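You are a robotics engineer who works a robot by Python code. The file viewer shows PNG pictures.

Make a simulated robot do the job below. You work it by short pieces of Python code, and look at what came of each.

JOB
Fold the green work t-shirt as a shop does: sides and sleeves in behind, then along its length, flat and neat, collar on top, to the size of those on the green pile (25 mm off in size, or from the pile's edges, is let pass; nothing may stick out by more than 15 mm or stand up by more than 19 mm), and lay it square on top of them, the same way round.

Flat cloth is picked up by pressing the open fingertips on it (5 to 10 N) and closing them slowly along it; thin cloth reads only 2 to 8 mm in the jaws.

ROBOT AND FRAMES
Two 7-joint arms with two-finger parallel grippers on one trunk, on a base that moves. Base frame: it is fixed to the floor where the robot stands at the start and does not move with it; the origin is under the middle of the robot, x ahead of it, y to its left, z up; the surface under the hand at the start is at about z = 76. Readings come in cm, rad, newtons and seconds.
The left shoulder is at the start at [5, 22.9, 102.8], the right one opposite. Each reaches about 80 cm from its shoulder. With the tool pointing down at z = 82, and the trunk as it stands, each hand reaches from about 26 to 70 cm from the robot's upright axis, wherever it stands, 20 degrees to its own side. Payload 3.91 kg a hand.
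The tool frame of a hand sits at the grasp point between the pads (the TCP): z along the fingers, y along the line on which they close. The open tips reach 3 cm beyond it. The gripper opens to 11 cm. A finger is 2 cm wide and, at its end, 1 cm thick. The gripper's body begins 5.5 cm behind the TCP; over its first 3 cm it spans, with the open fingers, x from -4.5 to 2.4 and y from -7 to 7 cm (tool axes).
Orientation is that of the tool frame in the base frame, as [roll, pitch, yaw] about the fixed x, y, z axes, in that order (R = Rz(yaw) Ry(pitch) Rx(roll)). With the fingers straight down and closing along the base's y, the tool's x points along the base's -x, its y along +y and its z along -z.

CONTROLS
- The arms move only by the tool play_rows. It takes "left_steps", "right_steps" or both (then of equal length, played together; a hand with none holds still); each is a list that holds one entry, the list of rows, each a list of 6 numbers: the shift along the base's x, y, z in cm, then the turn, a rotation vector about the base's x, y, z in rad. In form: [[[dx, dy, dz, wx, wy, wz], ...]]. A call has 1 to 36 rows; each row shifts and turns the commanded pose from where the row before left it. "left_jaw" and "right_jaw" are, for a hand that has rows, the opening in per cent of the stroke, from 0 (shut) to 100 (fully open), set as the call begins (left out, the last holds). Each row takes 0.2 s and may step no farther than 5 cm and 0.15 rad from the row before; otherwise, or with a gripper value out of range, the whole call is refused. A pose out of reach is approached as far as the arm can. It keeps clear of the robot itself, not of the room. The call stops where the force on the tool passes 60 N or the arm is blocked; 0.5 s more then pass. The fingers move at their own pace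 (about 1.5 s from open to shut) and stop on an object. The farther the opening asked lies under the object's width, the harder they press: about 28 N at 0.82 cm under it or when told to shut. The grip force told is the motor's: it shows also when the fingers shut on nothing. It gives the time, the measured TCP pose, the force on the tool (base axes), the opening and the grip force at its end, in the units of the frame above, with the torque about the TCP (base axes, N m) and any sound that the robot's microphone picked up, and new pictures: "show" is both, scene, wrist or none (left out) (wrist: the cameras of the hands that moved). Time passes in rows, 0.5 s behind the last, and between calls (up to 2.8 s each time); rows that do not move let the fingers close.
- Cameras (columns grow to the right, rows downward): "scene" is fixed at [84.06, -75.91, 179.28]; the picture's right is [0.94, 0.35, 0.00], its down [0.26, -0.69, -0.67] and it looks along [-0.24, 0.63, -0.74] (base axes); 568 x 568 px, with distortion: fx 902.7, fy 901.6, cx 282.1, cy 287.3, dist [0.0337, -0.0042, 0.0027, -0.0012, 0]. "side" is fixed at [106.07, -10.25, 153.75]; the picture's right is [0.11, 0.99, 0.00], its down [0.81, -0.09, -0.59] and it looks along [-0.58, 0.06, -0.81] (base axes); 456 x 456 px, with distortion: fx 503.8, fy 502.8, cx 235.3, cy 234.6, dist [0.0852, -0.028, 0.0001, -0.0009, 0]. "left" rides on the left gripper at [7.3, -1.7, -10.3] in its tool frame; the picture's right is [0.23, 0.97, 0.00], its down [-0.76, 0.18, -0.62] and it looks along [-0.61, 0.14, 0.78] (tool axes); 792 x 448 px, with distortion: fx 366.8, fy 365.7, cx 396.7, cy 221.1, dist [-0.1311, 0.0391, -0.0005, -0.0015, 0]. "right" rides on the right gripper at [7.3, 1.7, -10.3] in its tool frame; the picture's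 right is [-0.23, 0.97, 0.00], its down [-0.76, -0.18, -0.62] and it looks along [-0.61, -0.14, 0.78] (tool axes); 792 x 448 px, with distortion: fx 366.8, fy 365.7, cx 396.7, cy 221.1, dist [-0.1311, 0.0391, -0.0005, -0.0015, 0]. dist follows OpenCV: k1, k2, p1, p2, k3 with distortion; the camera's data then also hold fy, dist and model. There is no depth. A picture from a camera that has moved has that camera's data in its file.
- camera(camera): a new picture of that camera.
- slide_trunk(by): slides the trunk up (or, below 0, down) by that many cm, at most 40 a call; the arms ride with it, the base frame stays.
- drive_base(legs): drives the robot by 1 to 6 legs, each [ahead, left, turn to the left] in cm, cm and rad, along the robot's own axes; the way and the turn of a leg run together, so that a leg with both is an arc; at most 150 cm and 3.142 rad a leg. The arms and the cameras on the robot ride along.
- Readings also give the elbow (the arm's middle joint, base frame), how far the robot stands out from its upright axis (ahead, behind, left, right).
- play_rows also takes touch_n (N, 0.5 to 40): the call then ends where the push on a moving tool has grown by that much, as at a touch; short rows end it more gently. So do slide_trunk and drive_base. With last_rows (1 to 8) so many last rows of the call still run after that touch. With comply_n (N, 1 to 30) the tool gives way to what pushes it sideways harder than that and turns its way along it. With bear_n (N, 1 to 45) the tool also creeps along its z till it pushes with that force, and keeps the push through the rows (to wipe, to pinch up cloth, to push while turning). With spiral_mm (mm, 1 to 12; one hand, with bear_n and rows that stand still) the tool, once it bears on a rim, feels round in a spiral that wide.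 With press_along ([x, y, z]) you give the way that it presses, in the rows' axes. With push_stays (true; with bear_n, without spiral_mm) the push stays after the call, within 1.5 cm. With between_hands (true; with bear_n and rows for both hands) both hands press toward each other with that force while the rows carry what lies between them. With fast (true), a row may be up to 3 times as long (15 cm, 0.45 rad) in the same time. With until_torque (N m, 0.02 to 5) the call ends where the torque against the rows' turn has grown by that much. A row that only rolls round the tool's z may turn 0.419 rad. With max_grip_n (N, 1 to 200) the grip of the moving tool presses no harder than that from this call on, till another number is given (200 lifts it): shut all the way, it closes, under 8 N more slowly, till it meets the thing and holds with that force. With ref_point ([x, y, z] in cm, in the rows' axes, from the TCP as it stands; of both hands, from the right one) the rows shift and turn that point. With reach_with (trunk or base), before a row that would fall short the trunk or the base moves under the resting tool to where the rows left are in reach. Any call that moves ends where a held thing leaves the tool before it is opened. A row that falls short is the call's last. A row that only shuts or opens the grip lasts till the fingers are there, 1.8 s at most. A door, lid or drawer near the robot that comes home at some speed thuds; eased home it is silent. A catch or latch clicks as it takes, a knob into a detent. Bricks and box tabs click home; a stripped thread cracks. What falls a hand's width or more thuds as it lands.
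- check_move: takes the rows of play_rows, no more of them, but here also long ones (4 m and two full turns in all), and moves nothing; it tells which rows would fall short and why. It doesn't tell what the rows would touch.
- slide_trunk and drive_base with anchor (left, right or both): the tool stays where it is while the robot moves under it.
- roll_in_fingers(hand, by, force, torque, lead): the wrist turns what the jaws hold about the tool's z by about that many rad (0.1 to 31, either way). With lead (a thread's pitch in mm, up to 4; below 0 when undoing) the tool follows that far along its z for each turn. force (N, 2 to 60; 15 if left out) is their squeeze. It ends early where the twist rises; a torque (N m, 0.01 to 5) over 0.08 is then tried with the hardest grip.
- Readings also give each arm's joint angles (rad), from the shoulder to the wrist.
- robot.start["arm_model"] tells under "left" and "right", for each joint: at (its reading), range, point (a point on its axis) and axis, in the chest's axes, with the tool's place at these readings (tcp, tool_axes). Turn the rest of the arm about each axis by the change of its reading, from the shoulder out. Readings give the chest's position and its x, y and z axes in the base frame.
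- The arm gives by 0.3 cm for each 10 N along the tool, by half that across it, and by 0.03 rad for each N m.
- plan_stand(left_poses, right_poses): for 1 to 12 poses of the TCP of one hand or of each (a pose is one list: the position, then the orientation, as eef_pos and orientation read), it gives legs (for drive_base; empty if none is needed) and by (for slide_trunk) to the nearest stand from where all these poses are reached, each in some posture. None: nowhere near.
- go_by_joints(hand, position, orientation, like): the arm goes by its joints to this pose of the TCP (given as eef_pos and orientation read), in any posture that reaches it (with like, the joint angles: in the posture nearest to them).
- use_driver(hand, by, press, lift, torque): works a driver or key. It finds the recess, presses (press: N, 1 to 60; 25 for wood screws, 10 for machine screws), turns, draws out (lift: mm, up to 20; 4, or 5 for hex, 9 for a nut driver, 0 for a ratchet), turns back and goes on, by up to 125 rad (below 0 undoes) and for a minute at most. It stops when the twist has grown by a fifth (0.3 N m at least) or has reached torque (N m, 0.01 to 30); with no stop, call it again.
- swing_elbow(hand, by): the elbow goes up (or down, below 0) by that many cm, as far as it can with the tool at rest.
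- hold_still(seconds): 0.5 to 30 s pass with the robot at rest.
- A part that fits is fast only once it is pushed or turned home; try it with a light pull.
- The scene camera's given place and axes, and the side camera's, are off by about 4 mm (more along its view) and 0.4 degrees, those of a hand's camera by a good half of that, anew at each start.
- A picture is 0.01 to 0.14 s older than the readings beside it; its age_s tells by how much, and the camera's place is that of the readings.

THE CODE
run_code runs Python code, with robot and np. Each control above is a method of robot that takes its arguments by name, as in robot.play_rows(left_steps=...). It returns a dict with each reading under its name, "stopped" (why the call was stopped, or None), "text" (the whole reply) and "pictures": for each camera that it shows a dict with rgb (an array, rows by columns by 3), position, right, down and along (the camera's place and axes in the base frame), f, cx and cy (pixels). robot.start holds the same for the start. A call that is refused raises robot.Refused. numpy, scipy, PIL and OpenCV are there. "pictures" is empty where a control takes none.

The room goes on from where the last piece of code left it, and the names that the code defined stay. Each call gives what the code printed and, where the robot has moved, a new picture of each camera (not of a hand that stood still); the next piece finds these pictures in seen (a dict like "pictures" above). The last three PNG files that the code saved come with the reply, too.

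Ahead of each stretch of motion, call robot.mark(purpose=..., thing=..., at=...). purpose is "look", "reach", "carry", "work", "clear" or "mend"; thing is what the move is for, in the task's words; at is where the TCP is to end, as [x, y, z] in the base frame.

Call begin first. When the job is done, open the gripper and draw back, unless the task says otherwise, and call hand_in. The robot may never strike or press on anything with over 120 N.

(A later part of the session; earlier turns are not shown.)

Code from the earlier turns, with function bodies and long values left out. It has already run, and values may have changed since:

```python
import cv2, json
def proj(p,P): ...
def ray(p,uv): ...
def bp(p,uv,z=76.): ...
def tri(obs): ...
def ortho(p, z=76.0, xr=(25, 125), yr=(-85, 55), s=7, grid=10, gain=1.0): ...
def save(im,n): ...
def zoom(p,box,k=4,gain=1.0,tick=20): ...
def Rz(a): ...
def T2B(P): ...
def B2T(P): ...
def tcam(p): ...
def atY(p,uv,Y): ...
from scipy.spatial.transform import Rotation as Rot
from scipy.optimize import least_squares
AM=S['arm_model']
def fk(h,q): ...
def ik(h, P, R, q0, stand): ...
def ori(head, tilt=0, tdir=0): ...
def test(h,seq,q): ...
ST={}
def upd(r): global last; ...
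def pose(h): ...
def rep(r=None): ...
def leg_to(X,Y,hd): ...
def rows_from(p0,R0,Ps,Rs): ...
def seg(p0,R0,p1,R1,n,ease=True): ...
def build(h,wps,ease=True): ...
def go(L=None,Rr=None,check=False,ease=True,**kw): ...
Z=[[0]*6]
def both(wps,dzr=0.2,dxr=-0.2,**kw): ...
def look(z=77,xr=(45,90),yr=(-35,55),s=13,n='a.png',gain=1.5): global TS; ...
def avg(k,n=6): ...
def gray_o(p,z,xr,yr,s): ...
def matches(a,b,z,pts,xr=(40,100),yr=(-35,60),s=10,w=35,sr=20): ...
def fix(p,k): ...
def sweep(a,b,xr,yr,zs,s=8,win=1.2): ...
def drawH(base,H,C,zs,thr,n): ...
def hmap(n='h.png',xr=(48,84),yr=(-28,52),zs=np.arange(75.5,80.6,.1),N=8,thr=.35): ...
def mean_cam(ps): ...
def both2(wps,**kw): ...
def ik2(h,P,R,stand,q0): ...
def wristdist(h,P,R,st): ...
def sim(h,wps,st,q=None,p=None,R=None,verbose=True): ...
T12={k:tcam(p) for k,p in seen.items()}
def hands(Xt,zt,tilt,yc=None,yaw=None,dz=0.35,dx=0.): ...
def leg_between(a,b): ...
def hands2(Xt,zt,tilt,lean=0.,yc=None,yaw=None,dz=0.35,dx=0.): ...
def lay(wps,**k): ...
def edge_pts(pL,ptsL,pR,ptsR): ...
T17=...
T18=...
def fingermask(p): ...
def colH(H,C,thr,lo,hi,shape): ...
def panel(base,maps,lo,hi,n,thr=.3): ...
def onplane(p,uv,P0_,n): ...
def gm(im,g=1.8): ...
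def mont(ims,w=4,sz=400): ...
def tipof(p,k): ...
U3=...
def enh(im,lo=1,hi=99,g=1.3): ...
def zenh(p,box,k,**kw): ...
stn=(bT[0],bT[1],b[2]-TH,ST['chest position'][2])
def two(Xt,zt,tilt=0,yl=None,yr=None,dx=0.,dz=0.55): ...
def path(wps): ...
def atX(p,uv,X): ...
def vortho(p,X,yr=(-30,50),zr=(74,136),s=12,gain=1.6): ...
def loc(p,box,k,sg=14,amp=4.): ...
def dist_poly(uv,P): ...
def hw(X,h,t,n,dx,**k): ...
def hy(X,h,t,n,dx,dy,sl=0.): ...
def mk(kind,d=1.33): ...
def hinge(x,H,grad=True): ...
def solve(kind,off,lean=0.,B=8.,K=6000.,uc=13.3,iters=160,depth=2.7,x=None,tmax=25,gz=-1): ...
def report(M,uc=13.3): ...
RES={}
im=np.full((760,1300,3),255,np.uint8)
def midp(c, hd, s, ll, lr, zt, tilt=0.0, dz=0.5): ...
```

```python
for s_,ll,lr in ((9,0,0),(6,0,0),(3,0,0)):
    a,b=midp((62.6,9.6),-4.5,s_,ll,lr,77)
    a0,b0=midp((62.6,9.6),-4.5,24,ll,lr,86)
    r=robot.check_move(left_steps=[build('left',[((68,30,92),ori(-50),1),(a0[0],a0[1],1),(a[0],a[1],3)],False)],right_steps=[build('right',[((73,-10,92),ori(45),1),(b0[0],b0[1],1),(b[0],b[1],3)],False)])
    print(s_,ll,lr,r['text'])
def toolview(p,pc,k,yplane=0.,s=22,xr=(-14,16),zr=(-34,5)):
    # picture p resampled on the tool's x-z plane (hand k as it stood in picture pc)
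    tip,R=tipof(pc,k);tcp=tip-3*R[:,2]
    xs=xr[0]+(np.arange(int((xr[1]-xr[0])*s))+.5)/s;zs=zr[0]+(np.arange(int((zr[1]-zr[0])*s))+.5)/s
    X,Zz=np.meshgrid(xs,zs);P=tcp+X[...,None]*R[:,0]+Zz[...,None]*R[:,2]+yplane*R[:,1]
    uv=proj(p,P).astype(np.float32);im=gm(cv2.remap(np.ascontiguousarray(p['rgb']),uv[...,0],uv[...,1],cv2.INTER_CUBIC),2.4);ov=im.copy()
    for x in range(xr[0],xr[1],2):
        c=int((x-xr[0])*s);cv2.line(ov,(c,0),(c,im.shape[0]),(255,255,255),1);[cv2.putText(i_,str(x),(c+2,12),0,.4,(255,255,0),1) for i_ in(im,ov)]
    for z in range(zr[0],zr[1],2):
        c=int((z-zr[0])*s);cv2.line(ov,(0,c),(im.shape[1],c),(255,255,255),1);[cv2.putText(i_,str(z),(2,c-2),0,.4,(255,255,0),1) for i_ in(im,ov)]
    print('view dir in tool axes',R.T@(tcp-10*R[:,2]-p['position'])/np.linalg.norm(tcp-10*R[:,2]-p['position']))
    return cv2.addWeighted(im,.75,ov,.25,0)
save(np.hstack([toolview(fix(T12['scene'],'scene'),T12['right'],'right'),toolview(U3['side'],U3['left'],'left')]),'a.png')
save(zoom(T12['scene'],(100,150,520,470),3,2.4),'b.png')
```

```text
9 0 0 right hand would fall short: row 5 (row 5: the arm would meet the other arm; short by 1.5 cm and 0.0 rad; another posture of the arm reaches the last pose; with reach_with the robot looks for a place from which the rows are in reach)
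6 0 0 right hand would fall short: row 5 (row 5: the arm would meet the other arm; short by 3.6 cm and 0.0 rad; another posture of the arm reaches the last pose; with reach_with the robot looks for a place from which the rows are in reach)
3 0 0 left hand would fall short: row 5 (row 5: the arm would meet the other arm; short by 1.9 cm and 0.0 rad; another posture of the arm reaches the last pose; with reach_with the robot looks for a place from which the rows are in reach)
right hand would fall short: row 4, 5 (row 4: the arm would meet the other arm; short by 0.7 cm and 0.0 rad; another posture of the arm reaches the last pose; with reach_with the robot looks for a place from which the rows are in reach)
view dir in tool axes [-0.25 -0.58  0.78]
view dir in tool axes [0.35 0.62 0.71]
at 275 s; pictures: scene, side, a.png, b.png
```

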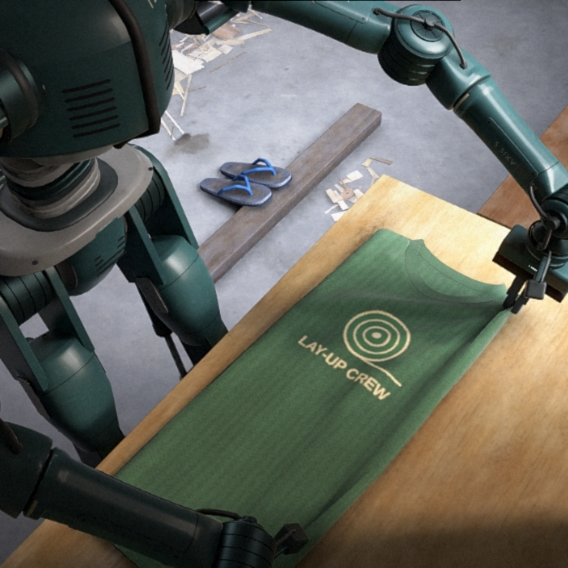

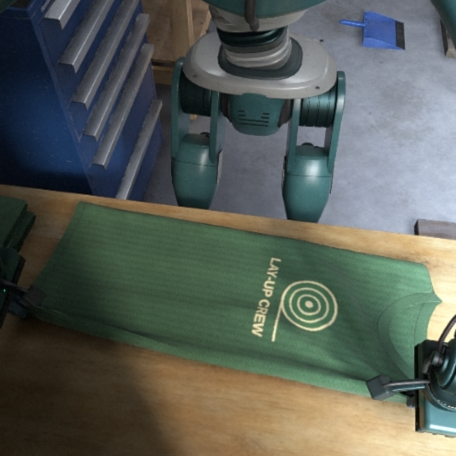

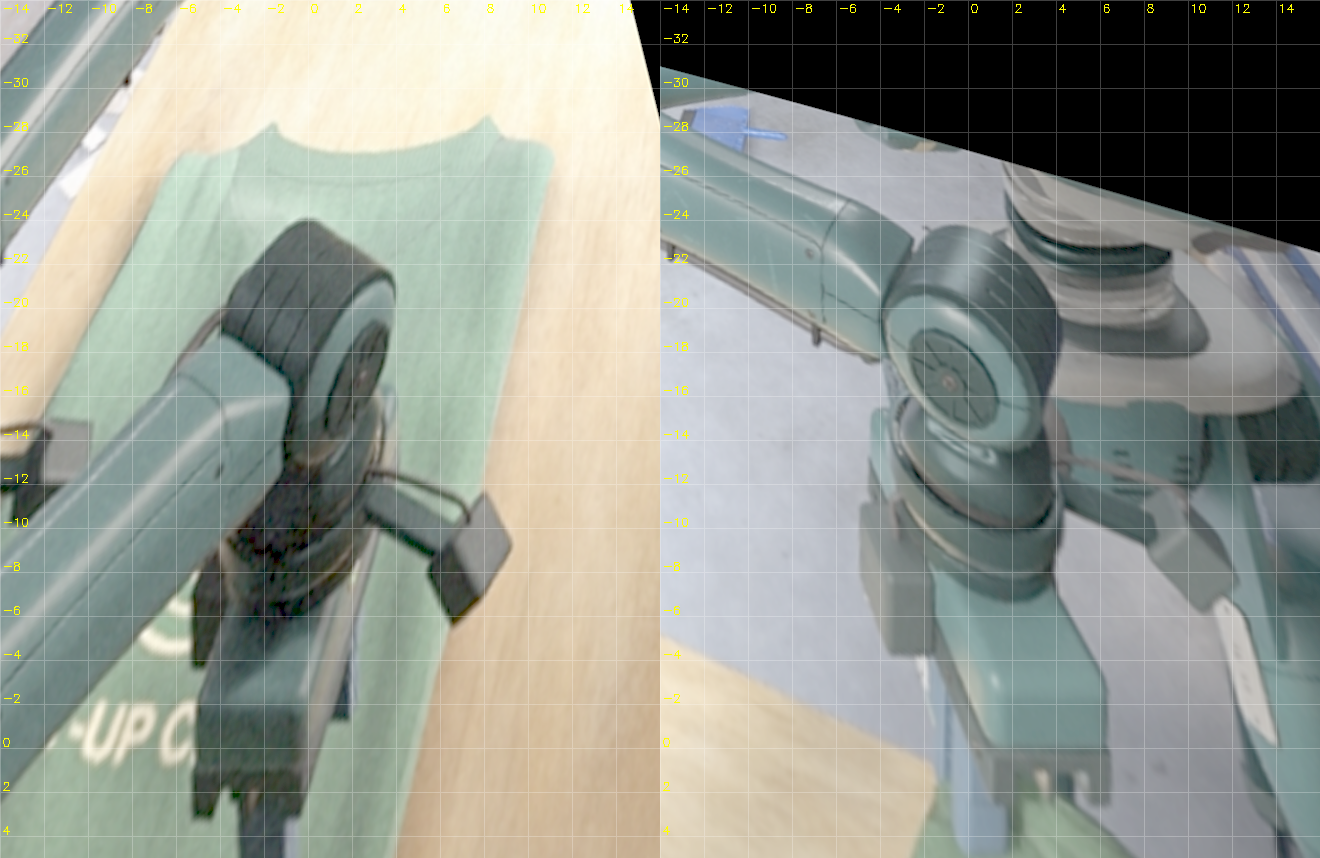

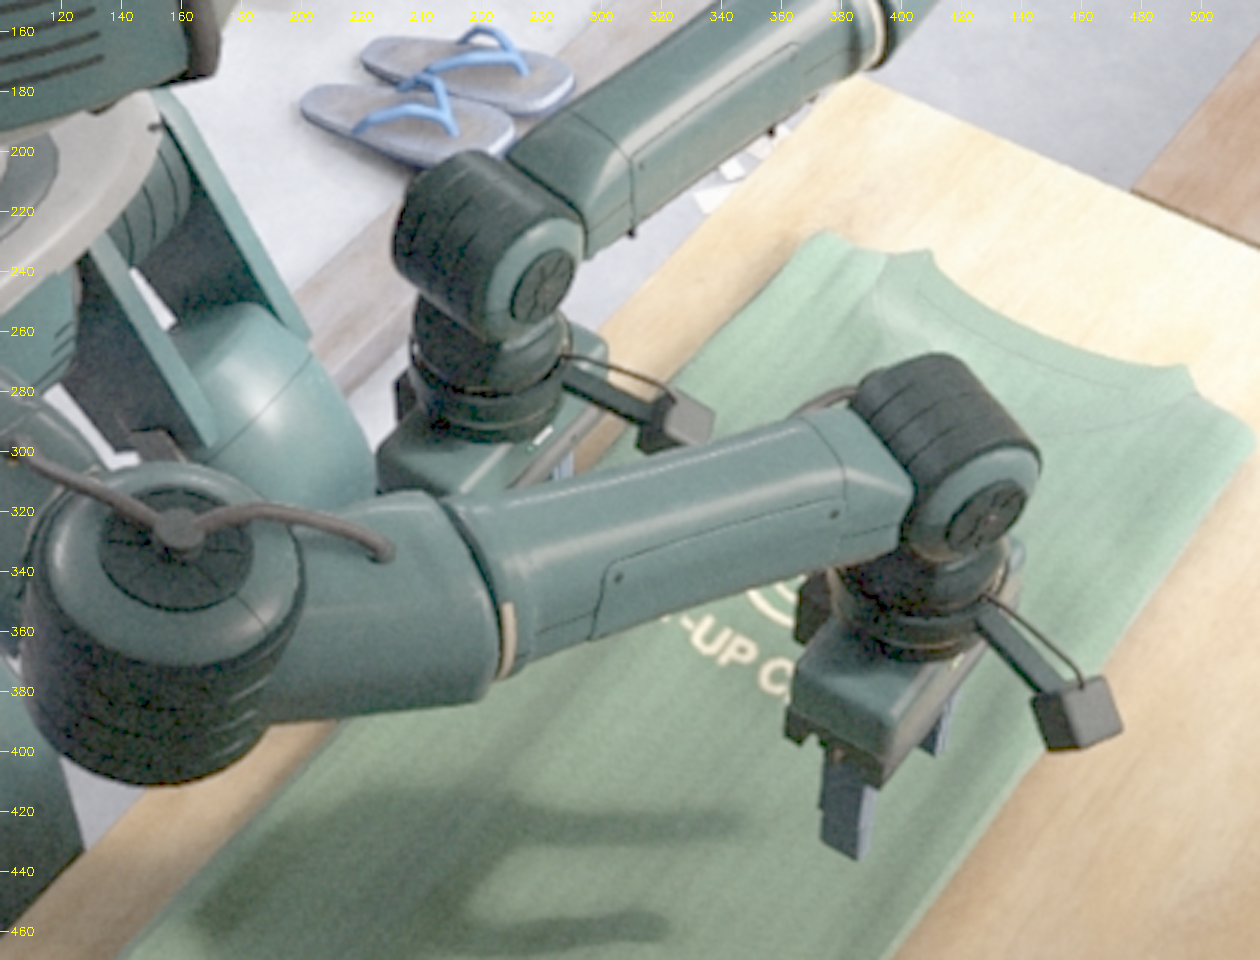

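```python
pl_,Rl_=pose('left');pr_,Rr0=pose('right')
L=[(pl_+[.1,0,-.3],Rl_,3),(pl_+[1.2,0,3.5],Rl_,2),((74,38.5,91),ori(-75),4)]
Rr=[(pr_+[.2,0,-.3],Rr0,3),(pr_+[1.4,0,4],Rr0,2),((73,-22,92),ori(72),4)]
r=go(L,Rr,check=True)
if 'every row is in reach' in r['text']:
    robot.mark(purpose="clear",thing="green t-shirt",at=T2B([74,38.5,91]).tolist())
    r=go(L,Rr,left_jaw=28,right_jaw=28)
    A2,H2,C2=hmap('h.png',xr=(42,82),N=12)
    save(ortho(A2['side'],z=77.2,xr=(42,82),yr=(-28,50),s=18,grid=2,gain=1.6),'a.png')
    A2['left']=avg('left',4);A2['right']=avg('right',4)
    save(np.hstack([ortho(A2['left'],z=76.6,xr=(44,82),yr=(32,52),s=20,grid=2,gain=1.2),ortho(A2['right'],z=77.4,xr=(44,82),yr=(-32,-12),s=20,grid=2,gain=2)]),'b.png')
```

```text
every row is in reach
stopped: None  t 277.8
left T [73.99 38.48 91.09] z [ 0.  0. -1.] x [ 0.26 -0.97 -0.  ] F [-0.44  0.09  0.2 ] w 3.04 gf 0.1 elb [ 49.  54. 119.] q [ 1.44  0.81 -1.75  1.42 -1.62  1.28 -0.69]
right T [ 73.01 -22.01  91.98] z [ 0.  0. -1.] x [0.31 0.95 0.  ] F [-0.03  0.1   0.4 ] w 3.12 gf 0.1 elb [ 48. -36. 119.] q [ 1.43  0.9  -1.71  1.47 -1.63  1.31 -0.67]
base T [21.76  9.54] head 0.0 chest [23.6, 3.54, 121.83] out [58.0, 30.0, 51.0, 52.0]
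at 278 s; pictures: scene, right, left, side, h.png, a.png, b.png
```

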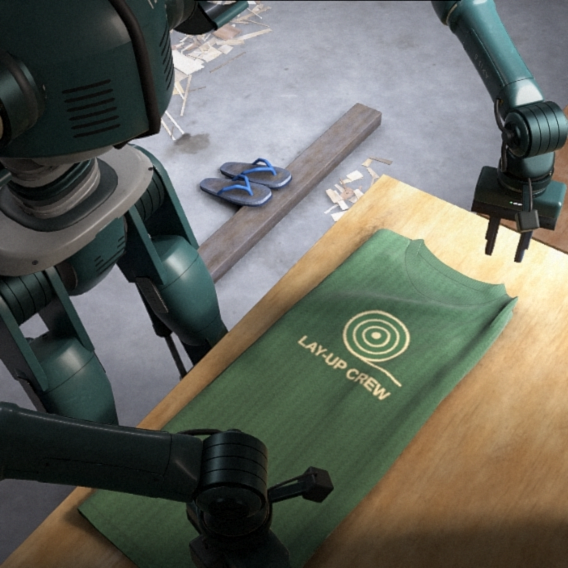

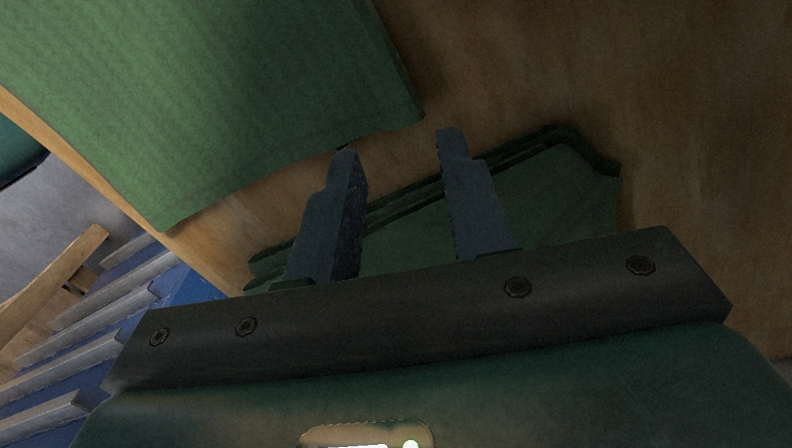

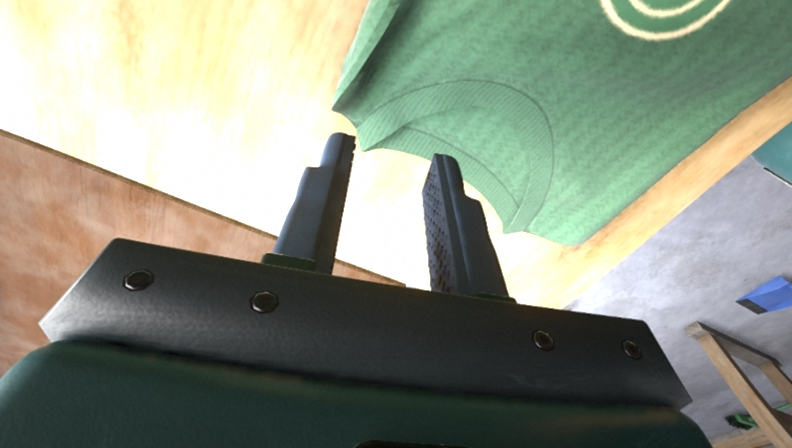

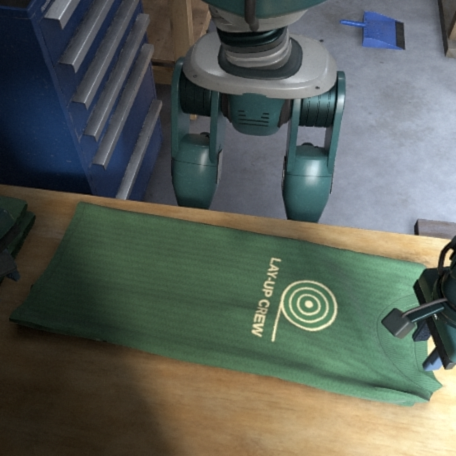

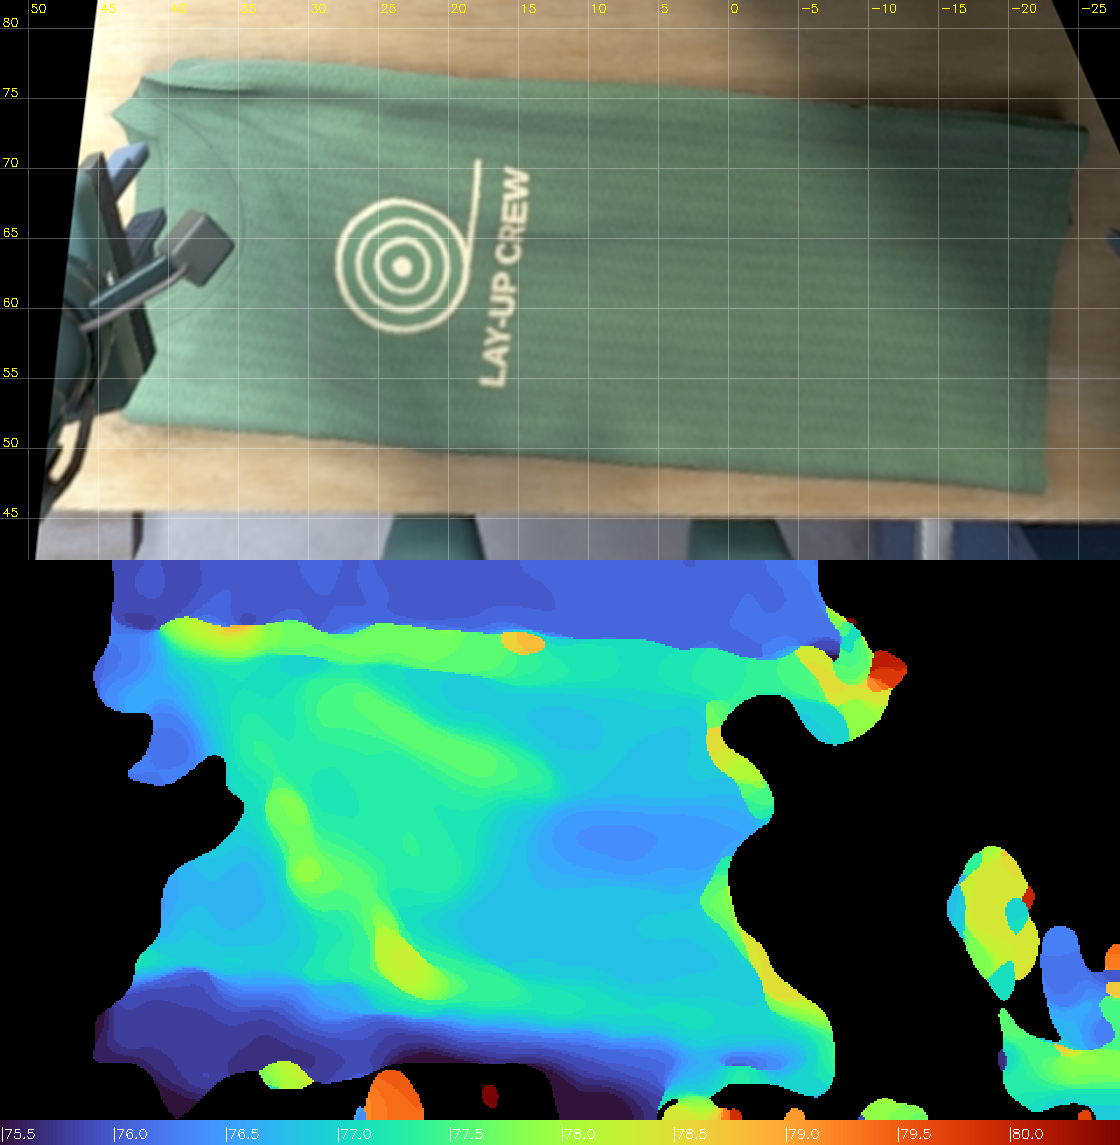

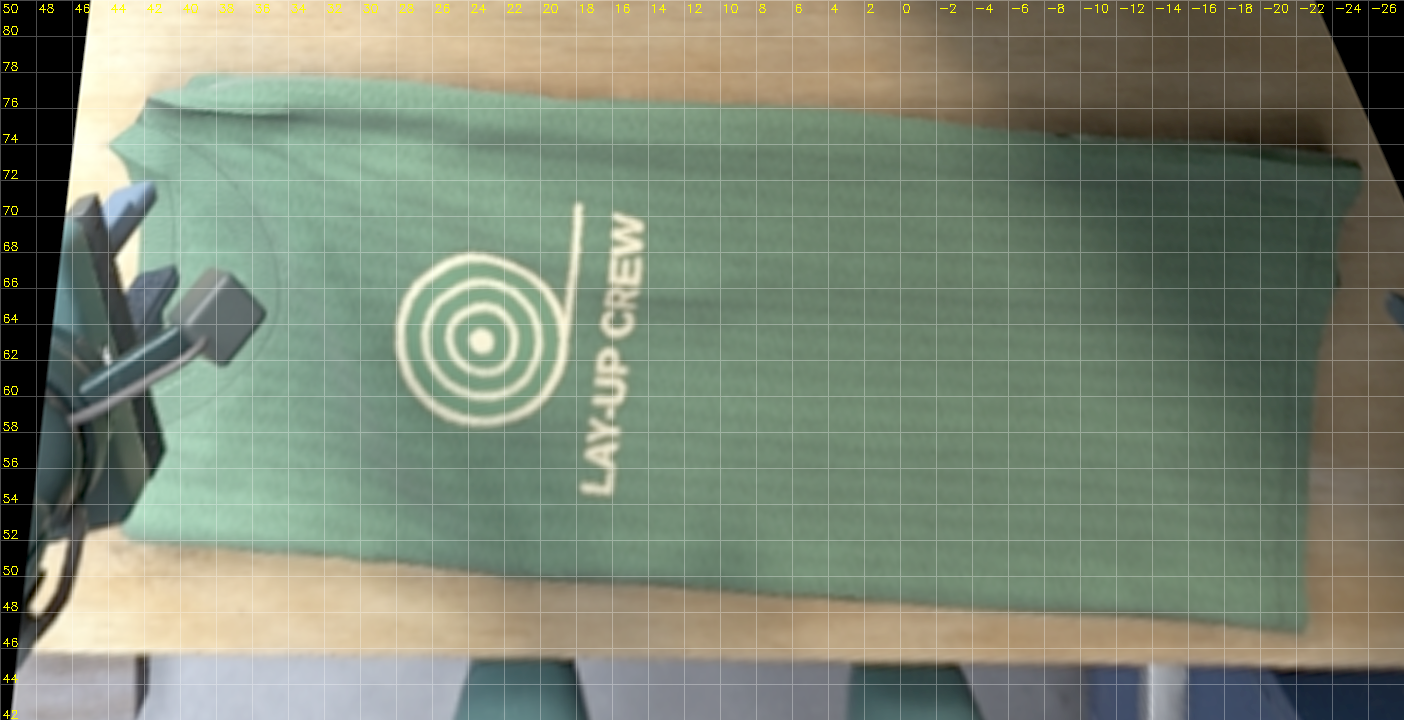

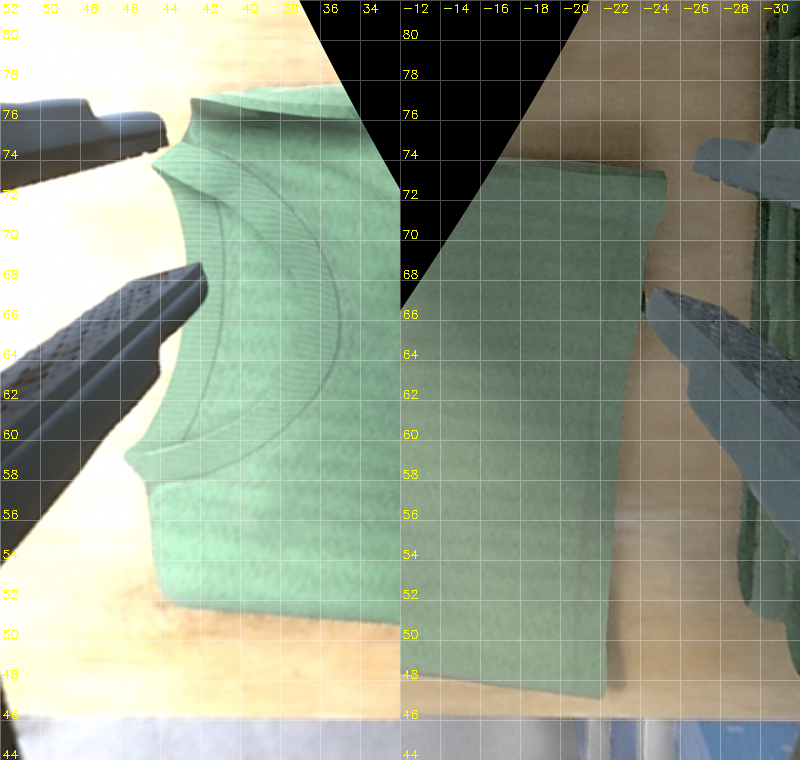

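```python
CM=(62.8,9.3);HD=-4.2;SP=11.6;LL,LR=16,4
a0,b0=midp(CM,HD,17,LL,LR,85);a1,b1=midp(CM,HD,SP,LL,LR,80.2,dz=.15)
L=[((61,26,92),ori(-35,8,0),7),(a0[0],a0[1],5),(a1[0],a1[1],5)]
Rr=[((72.5,-5,91.5),ori(25),7),(b0[0],b0[1],5),(b1[0],b1[1],5)]
sim('left',L,stn);sim('right',Rr,stn)
# feasibility of the later lay on the pile with this grip
sp_=(21.2,-4.8,np.radians(-17.7),121.9)
F1=[(87.6,111.5,74),(87.3,108.4,72),(84,107.4,68),(79,106.2,62),(74.5,104.1,56),(70,100.4,50),(62,92.5,42),(56.5,86.6,35),(53.6,83.6,31),(50.8,81.5,28)]
Lp=[];Rp=[]
for X,z,t in F1:
    a,b=midp((X,-44.3),-90,SP,LL,LR,z,t,dz=.15);Lp.append((a[0],a[1],3));Rp.append((b[0],b[1],3))
print(Lp[0][1][:,2],Rp[0][1][:,2])
sim('left',Lp,sp_,q=np.array([1.6,0,-1.6,.5,-1.6,.3,0]),p=Lp[0][0],R=Lp[0][1]);sim('right',Rp,sp_,q=np.array([1.6,.4,-1.6,.9,-1.9,.5,1.5]),p=Rp[0][0],R=Rp[0][1])
r=go(L,Rr,check=True)
```

```text
left [61. 26. 92.] err 0.0 [ 1.39  0.82 -1.75  2.09 -1.98  1.33  0.73] elb [ 49.  54. 117.]
left [53.5   9.98 87.88] err 0.0 [ 1.12  0.3  -1.74  2.07 -2.37  1.57  1.74] elb [ 54.  40. 109.]
left [56.19  9.79 83.08] err 0.0 [ 1.07  0.29 -1.78  1.9  -2.43  1.43  1.67] elb [ 53.  40. 107.]
right [72.5 -5.  91.5] err 0.0 [ 1.41  0.54 -1.69  1.47 -1.69  1.35  0.52] elb [ 54. -28. 117.]
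right [71.49  8.66 88.49] err 0.0 [ 1.33  0.15 -1.68  1.17 -1.68  1.38  1.12] elb [ 57. -16. 114.]
right [68.79  8.86 83.34] err 0.0 [ 1.24  0.15 -1.73  1.21 -1.75  1.3   1.17] elb [ 56. -16. 112.]
[ 0.92 -0.28 -0.26] [ 0.96  0.07 -0.27]
left [ 84.83 -37.67 112.29] err 0.0 [ 1.63 -0.35 -1.98  0.64 -2.58  0.94  0.14] elb [ 56.  -5. 123.]
left [ 84.56 -37.67 109.29] err 0.0 [ 1.55 -0.35 -1.91  0.62 -2.66  0.93  0.13] elb [ 56.  -5. 121.]
left [ 81.33 -37.67 108.48] err 0.0 [ 1.57 -0.3  -1.88  0.8  -2.62  1.05  0.16] elb [ 57.  -4. 121.]
left [ 76.45 -37.67 107.55] err 0.0 [ 1.59 -0.27 -1.83  1.   -2.55  1.18  0.19] elb [ 58.  -3. 122.]
left [ 72.11 -37.67 105.71] err 0.0 [ 1.58 -0.26 -1.8   1.11 -2.49  1.27  0.23] elb [ 58.  -3. 122.]
left [ 67.79 -37.67 102.25] err 0.0 [ 1.52 -0.28 -1.79  1.18 -2.46  1.32  0.3 ] elb [ 58.  -3. 120.]
left [ 60.07 -37.67  94.64] err 0.0 [ 1.38 -0.34 -1.84  1.24 -2.48  1.35  0.44] elb [ 56.  -5. 116.]
left [ 54.85 -37.67  88.96] err 0.0 [ 1.11 -0.35 -1.73  1.21 -2.65  1.4   0.38] elb [ 53.  -4. 109.]
left [ 52.11 -37.67  86.07] err 0.2 [ 0.91 -0.35 -1.61  1.19 -2.81  1.42  0.3 ] elb [ 50.  -3. 104.]
left [ 49.45 -37.67  84.05] err 0.7 [ 0.86 -0.35 -1.64  1.2  -2.81  1.4   0.33] elb [ 50.  -3. 103.]
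right [ 84.72 -50.31 112.47] err 0.0 [ 1.41  0.72 -1.43  1.16 -1.9   0.27  1.81] elb [ 37. -54. 118.]
right [ 84.45 -50.31 109.47] err 0.0 [ 1.38  0.71 -1.45  1.15 -1.9   0.26  1.8 ] elb [ 36. -53. 117.]
right [ 81.23 -50.31 108.67] err 0.0 [ 1.37  0.81 -1.43  1.31 -1.99  0.35  1.91] elb [ 34. -55. 118.]
right [ 76.36 -50.31 107.75] err 0.0 [ 1.37  0.95 -1.44  1.51 -2.01  0.47  1.98] elb [ 30. -57. 118.]
right [ 72.02 -50.31 105.92] err 0.0 [ 1.37  1.06 -1.46  1.65 -1.99  0.56  1.99] elb [ 27. -58. 119.]
right [ 67.71 -50.31 102.47] err 0.0 [ 1.33  1.15 -1.5   1.75 -1.98  0.6   2.  ] elb [ 24. -59. 119.]
right [ 60.   -50.31  94.87] err 0.0 [ 1.21  1.28 -1.58  1.89 -2.06  0.57  2.05] elb [ 20. -59. 118.]
right [ 54.78 -50.31  89.2 ] err 0.0 [ 1.13  1.33 -1.65  1.92 -2.11  0.55  2.06] elb [ 18. -59. 118.]
right [ 52.06 -50.31  86.32] err 0.0 [ 1.09  1.35 -1.68  1.92 -2.12  0.54  2.06] elb [ 17. -59. 118.]
right [ 49.4  -50.31  84.29] err 0.0 [ 1.05  1.37 -1.71  1.93 -2.14  0.53  2.07] elb [ 16. -59. 118.]
every row is in reach
at 278 s; pictures: scene, side
```

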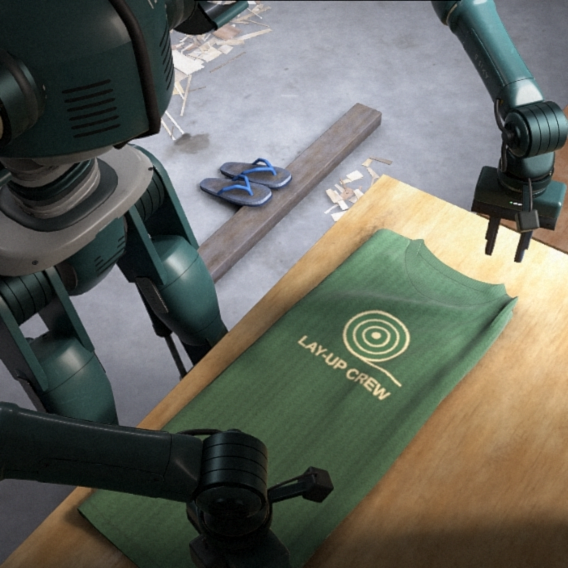

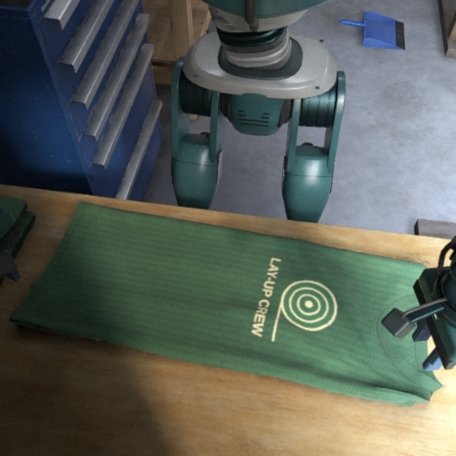

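```python
def margin(h,P,R,st,q0,m=.12):
    Rs=Rz(st[2]);c=np.array([st[0],st[1],st[3]]);p=Rs.T@(np.array(P)-c);Rl=Rs.T@R;rg=np.array(AM[h]['range'])
    def f(q):
        a,b,_=fk(h,q);return np.r_[a-p,30*Rot.from_matrix(b@Rl.T).as_rotvec(),0.02*(q-q0)]
    r=least_squares(f,np.clip(q0,rg[:,0]+m+.01,rg[:,1]-m-.01),bounds=(rg[:,0]+m,rg[:,1]-m));return np.linalg.norm(r.fun[:6]),r.x
for hd in (-17.7,-22):
  for cz in (122,117):
    for ll in (16,20,24):
        o=[]
        for X,z,t in ((87.6,111.5,74),(87.3,108.4,72),(50.8,81.5,15),(50.8,81.5,28),(50.8,81.5,40)):
            a,b=midp((X,-44.3),-90,SP,ll,LR,z,t);e,q=margin('left',a[0],a[1],(21.2,-4.8,np.radians(hd),cz),np.array([1.3,-.2,-1.8,1.1,-2.4,1.3,.4]));o.append('%.1f'%e)
        print(hd,cz,ll,o)
print(T17['left']['position'],tipof(T17['left'],'left'),tipof(T18['left'],'left'),tipof(T18['right'],'right'))
```

```text
-17.7 122 16 ['0.8', '0.9', '1.3', '2.5', '5.0']
-17.7 122 20 ['0.0', '0.0', '0.1', '1.4', '4.3']
-17.7 122 24 ['0.0', '0.0', '0.0', '0.4', '3.7']
-17.7 117 16 ['0.5', '0.5', '1.1', '2.3', '4.2']
-17.7 117 20 ['0.0', '0.0', '0.0', '1.1', '3.3']
-17.7 117 24 ['0.0', '0.0', '0.0', '0.0', '2.5']
-22 122 16 ['0.0', '0.0', '0.0', '0.7', '3.2']
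-22 122 20 ['0.0', '0.0', '0.0', '0.0', '2.5']
-22 122 24 ['0.0', '0.0', '0.0', '0.0', '2.1']
-22 117 16 ['0.0', '0.0', '0.0', '0.5', '2.4']
-22 117 20 ['0.0', '0.0', '0.0', '0.0', '1.5']
-22 117 24 ['0.0', '0.0', '0.0', '0.0', '0.8']
[ 47.73 -38.02  96.71] (array([ 53.77, -33.51,  83.42]), array([[-0.11, -0.86,  0.5 ],
       [-0.98,  0.01, -0.2 ],
       [ 0.16, -0.52, -0.84]])) (array([ 51.  , -33.57,  81.13]), array([[-0.12, -0.88,  0.46],
       [-0.97,  0.01, -0.23],
       [ 0.2 , -0.48, -0.86]])) (array([ 50.94, -54.98,  81.61]), array([[-0.01, -0.88,  0.48],
       [-1.  ,  0.01, -0.01],
       [-0.  , -0.48, -0.88]]))
at 278 s; pictures: none, as the robot has not moved
```

```python
SP=11.4;LL,LR=20,2
a0,b0=midp(CM,HD,16,LL,LR,85);a1,b1=midp(CM,HD,SP,LL,LR,80.0,dz=.05)
L=[((61.5,26,92),ori(-35,10,0),7),(a0[0],a0[1],5),(a1[0],a1[1],5)]
Rr=[((72.5,-5,91.5),ori(25),7),(b0[0],b0[1],5),(b1[0],b1[1],5)]
r=go(L,Rr,check=True)
if 'every row is in reach' in r['text']:
    robot.mark(purpose="reach",thing="green t-shirt",at=T2B(a1[0]).tolist())
    r=go(L,Rr,left_jaw=62,right_jaw=62)
    U14={k:avg(k,4) for k in ('left','right','side','scene')}
    save(np.hstack([gm(U14[k]['rgb'],1.6) for k in('left','right')]),'a.png')
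    save(zoom(U14['scene'],(120,170,460,480),3,2.2),'b.png')
    save(ortho(U14['side'],z=77.0,xr=(42,82),yr=(-28,50),s=18,grid=2,gain=1.6),'c.png')
```

```text
every row is in reach
stopped: None  t 281.7
left T [56.1   9.76 82.75] z [ 0.34 -0.03 -0.94] x [ 0.94 -0.07  0.34] F [-0.56 -0.25  0.7 ] w 6.82 gf 0.1 elb [ 53.  40. 107.] q [ 1.06  0.3  -1.81  1.92 -2.52  1.45  1.71]
right T [68.54  8.84 83.03] z [-0.03 -0.   -1.  ] x [ 1.   -0.07 -0.03] F [-0.02 -0.32  0.6 ] w 6.82 gf 0.0 elb [ 56. -16. 112.] q [ 1.25  0.16 -1.75  1.25 -1.78  1.27  1.23]
base T [21.76  9.54] head 0.0 chest [23.58, 3.55, 121.85] out [57.0, 30.0, 36.0, 32.0]
at 282 s; pictures: scene, right, left, side, a.png, b.png, c.png
```

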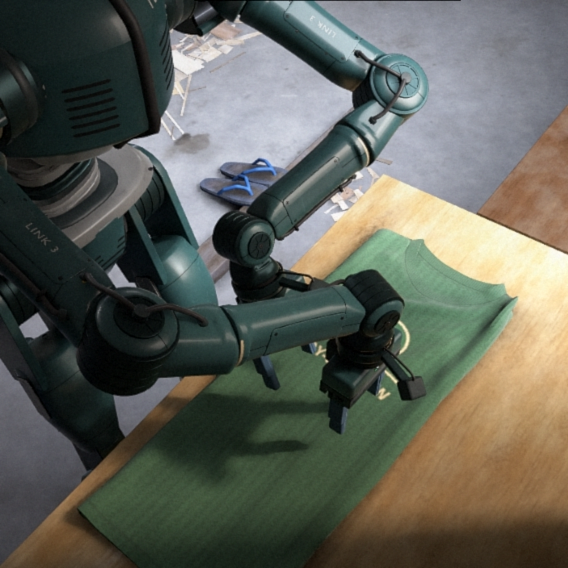

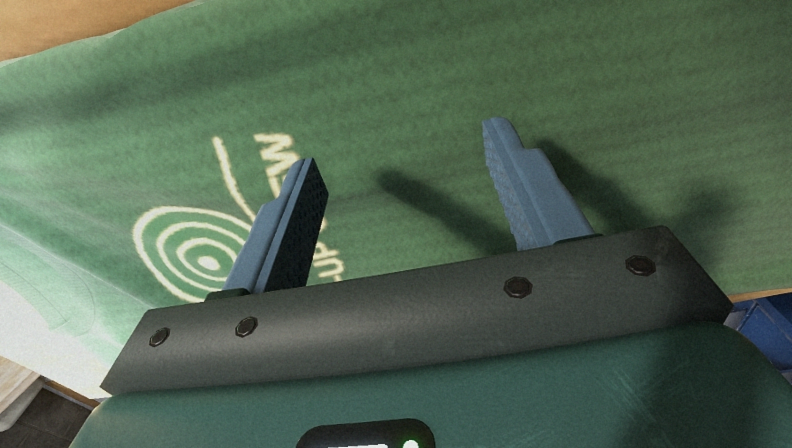

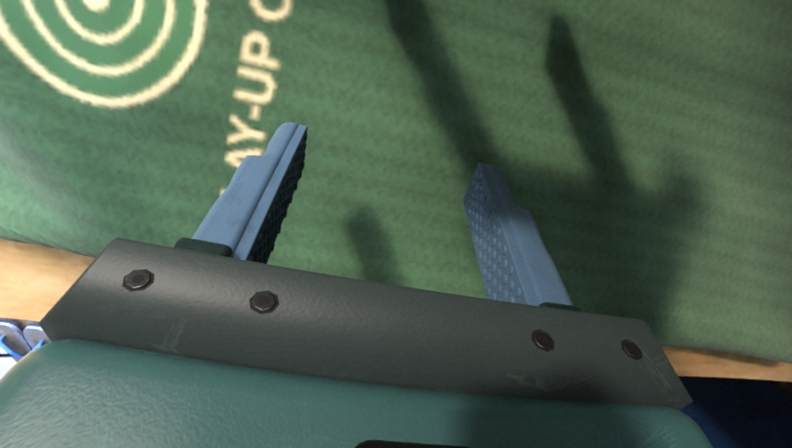

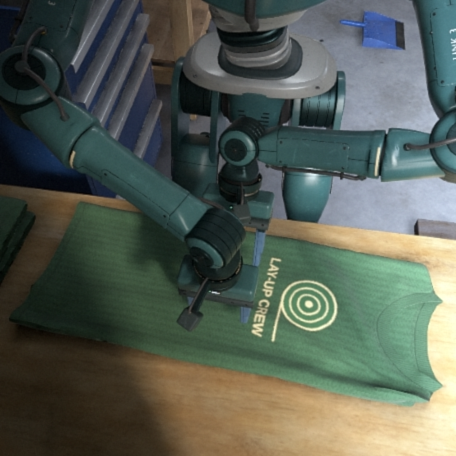

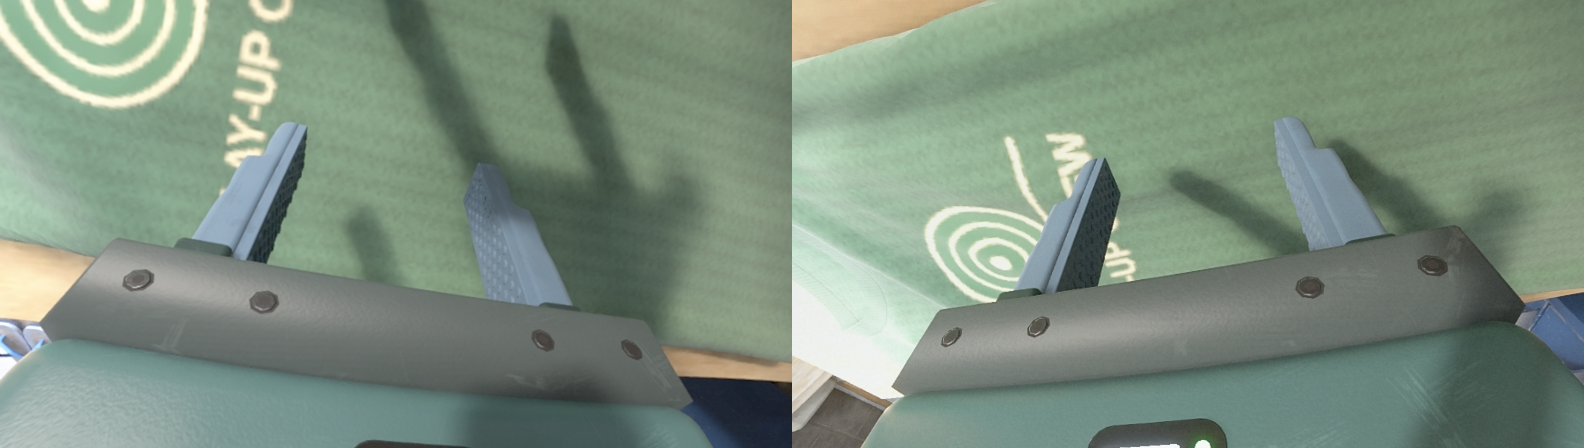

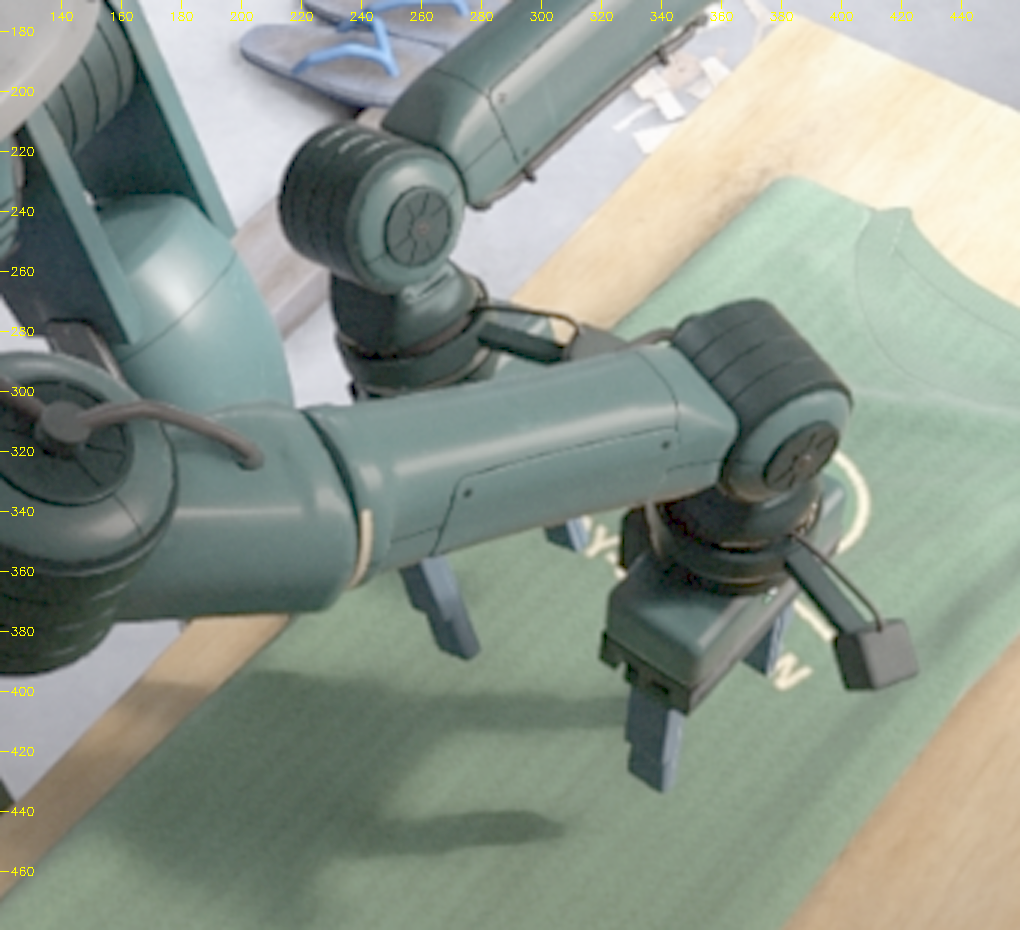

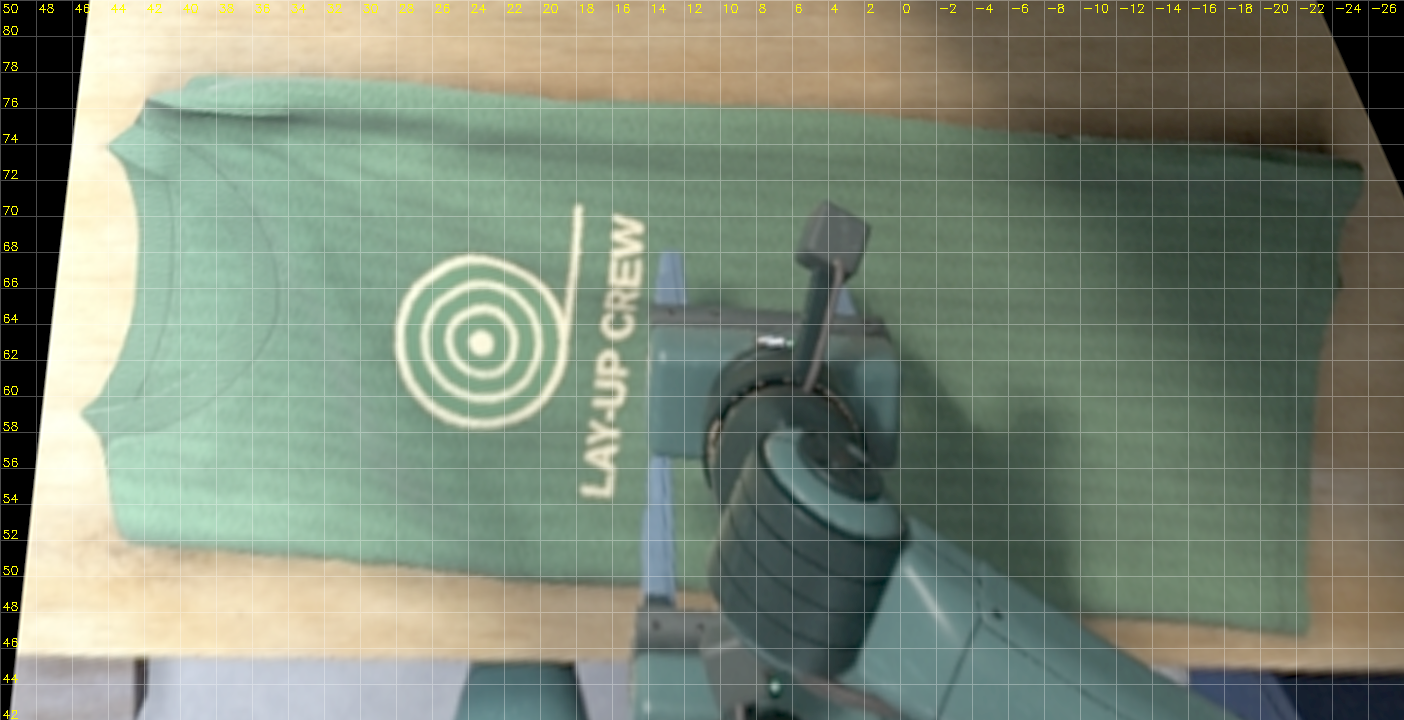

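```python
for k in ('side','left','right'):
    im=ortho(U14[k],z=77.3,xr=(60,66),yr=(20.5,26.5),s=30,grid=0).astype(np.float32)[...,0];im=cv2.GaussianBlur(im,(0,0),9)
    sub=im[45:135,45:135];i,j=np.unravel_index(sub.argmax(),sub.shape);print(k,66-(i+45.5)/30,26.5-(j+45.5)/30)
save(np.hstack([ortho(U14[k],z=77.0,xr=(46,80),yr=(0,30),s=16,grid=2,gain=1.5) for k in('left','right','side')]),'a.png')
```

```text
side 63.11666666666667 23.25
left 61.516666666666666 24.55
right 63.583333333333336 22.883333333333333
at 282 s; pictures: a.png
```

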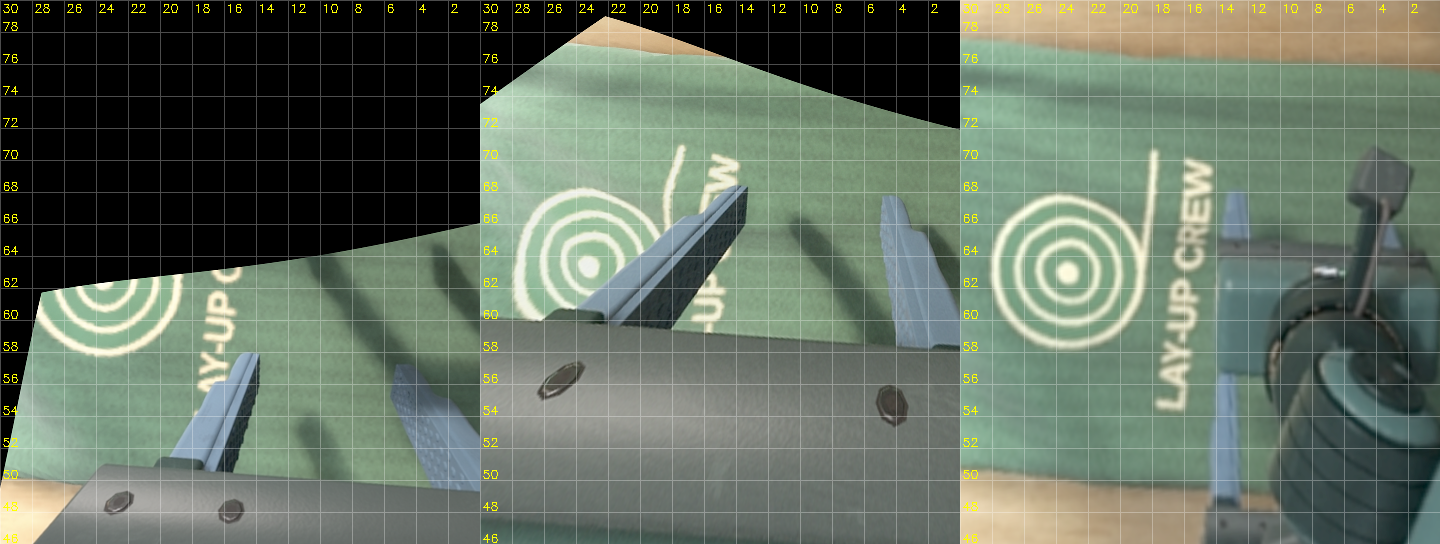

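```python
SP=11.9
a2,b2=midp(CM,HD,SP,LL,LR,78.0,dz=.05);a3,b3=midp(CM,HD,SP,LL,LR,75.9,dz=.05)
oL,oR=np.array([0,.15,0]),np.array([0,-.2,0])
robot.mark(purpose="reach",thing="green t-shirt",at=T2B(a3[0]+[0,0,.8]).tolist())
r=go([(a2[0]+oL,a2[1],2),(a3[0]+oL,a3[1],5)],[(b2[0]+oR,b2[1],2),(b3[0]+oR,b3[1],5)],touch_n=3,ease=False)
r=robot.play_rows(left_steps=[Z*4],right_steps=[Z*4],bear_n=7,press_along=[0,0,-1]);rep(r)
ims=[]
for j in (48,):
    r=robot.play_rows(left_steps=[Z*3],right_steps=[Z*3],bear_n=7,press_along=[0,0,-1],left_jaw=j,right_jaw=j);upd(r)
    for h in('left','right'):print(h,pose(h)[0],ST[h+'_grip_width'],ST[h+'_gripper_force'],B2T(ST[h+'_force']))
    ims.append(np.hstack([zoom(tcam(robot.camera(camera=k)['pictures'][k]),(220,20,580,270),2.1,1.6) for k in ('left','right')]))
save(np.vstack(ims),'a.png')
```

```text
stopped: stopped in row 7 (left hand): the force on the tool changed by as much as was asked; the commanded pose now lies on the row's line, as far along as the tool got  t 284.0
left T [55.86 10.   79.54] z [ 0.35 -0.03 -0.94] x [ 0.94 -0.07  0.35] F [-0.48 -0.54  3.  ] w 6.82 gf 0.0 elb [ 52.  39. 105.] q [ 1.    0.29 -1.85  1.86 -2.6   1.39  1.72]
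right T [68.84  8.68 79.72] z [-0.04  0.   -1.  ] x [ 1.   -0.07 -0.04] F [0.29 0.08 1.8 ] w 6.82 gf 0.1 elb [ 56. -15. 110.] q [ 1.19  0.13 -1.77  1.15 -1.8   1.22  1.17]
base T [21.76  9.54] head 0.0 chest [23.56, 3.56, 121.84] out [57.0, 30.0, 36.0, 31.0]
stopped: None  t 284.9
left T [55.86  9.97 79.43] z [ 0.35 -0.03 -0.94] x [ 0.93 -0.07  0.35] F [-0.31  1.57  8.2 ] w 6.8 gf 0.1 elb [ 52.  39. 105.] q [ 1.    0.29 -1.85  1.85 -2.6   1.38  1.72]
right T [68.88  8.68 79.62] z [-0.04  0.   -1.  ] x [ 1.   -0.07 -0.04] F [-0.62 -0.78  7.2 ] w 6.82 gf 0.3 elb [ 56. -15. 110.] q [ 1.19  0.13 -1.77  1.15 -1.8   1.22  1.17]
base T [21.76  9.54] head 0.0 chest [23.5, 3.58, 121.86] out [57.0, 30.0, 36.0, 31.0]
left [55.8   9.86 79.43] 5.2 0.8 [-0.06 -0.95  7.  ]
right [68.93  8.68 79.62] 5.22 1.5 [-0.82 -0.42  7.2 ]
at 286 s; pictures: scene, right, left, side, a.png
```

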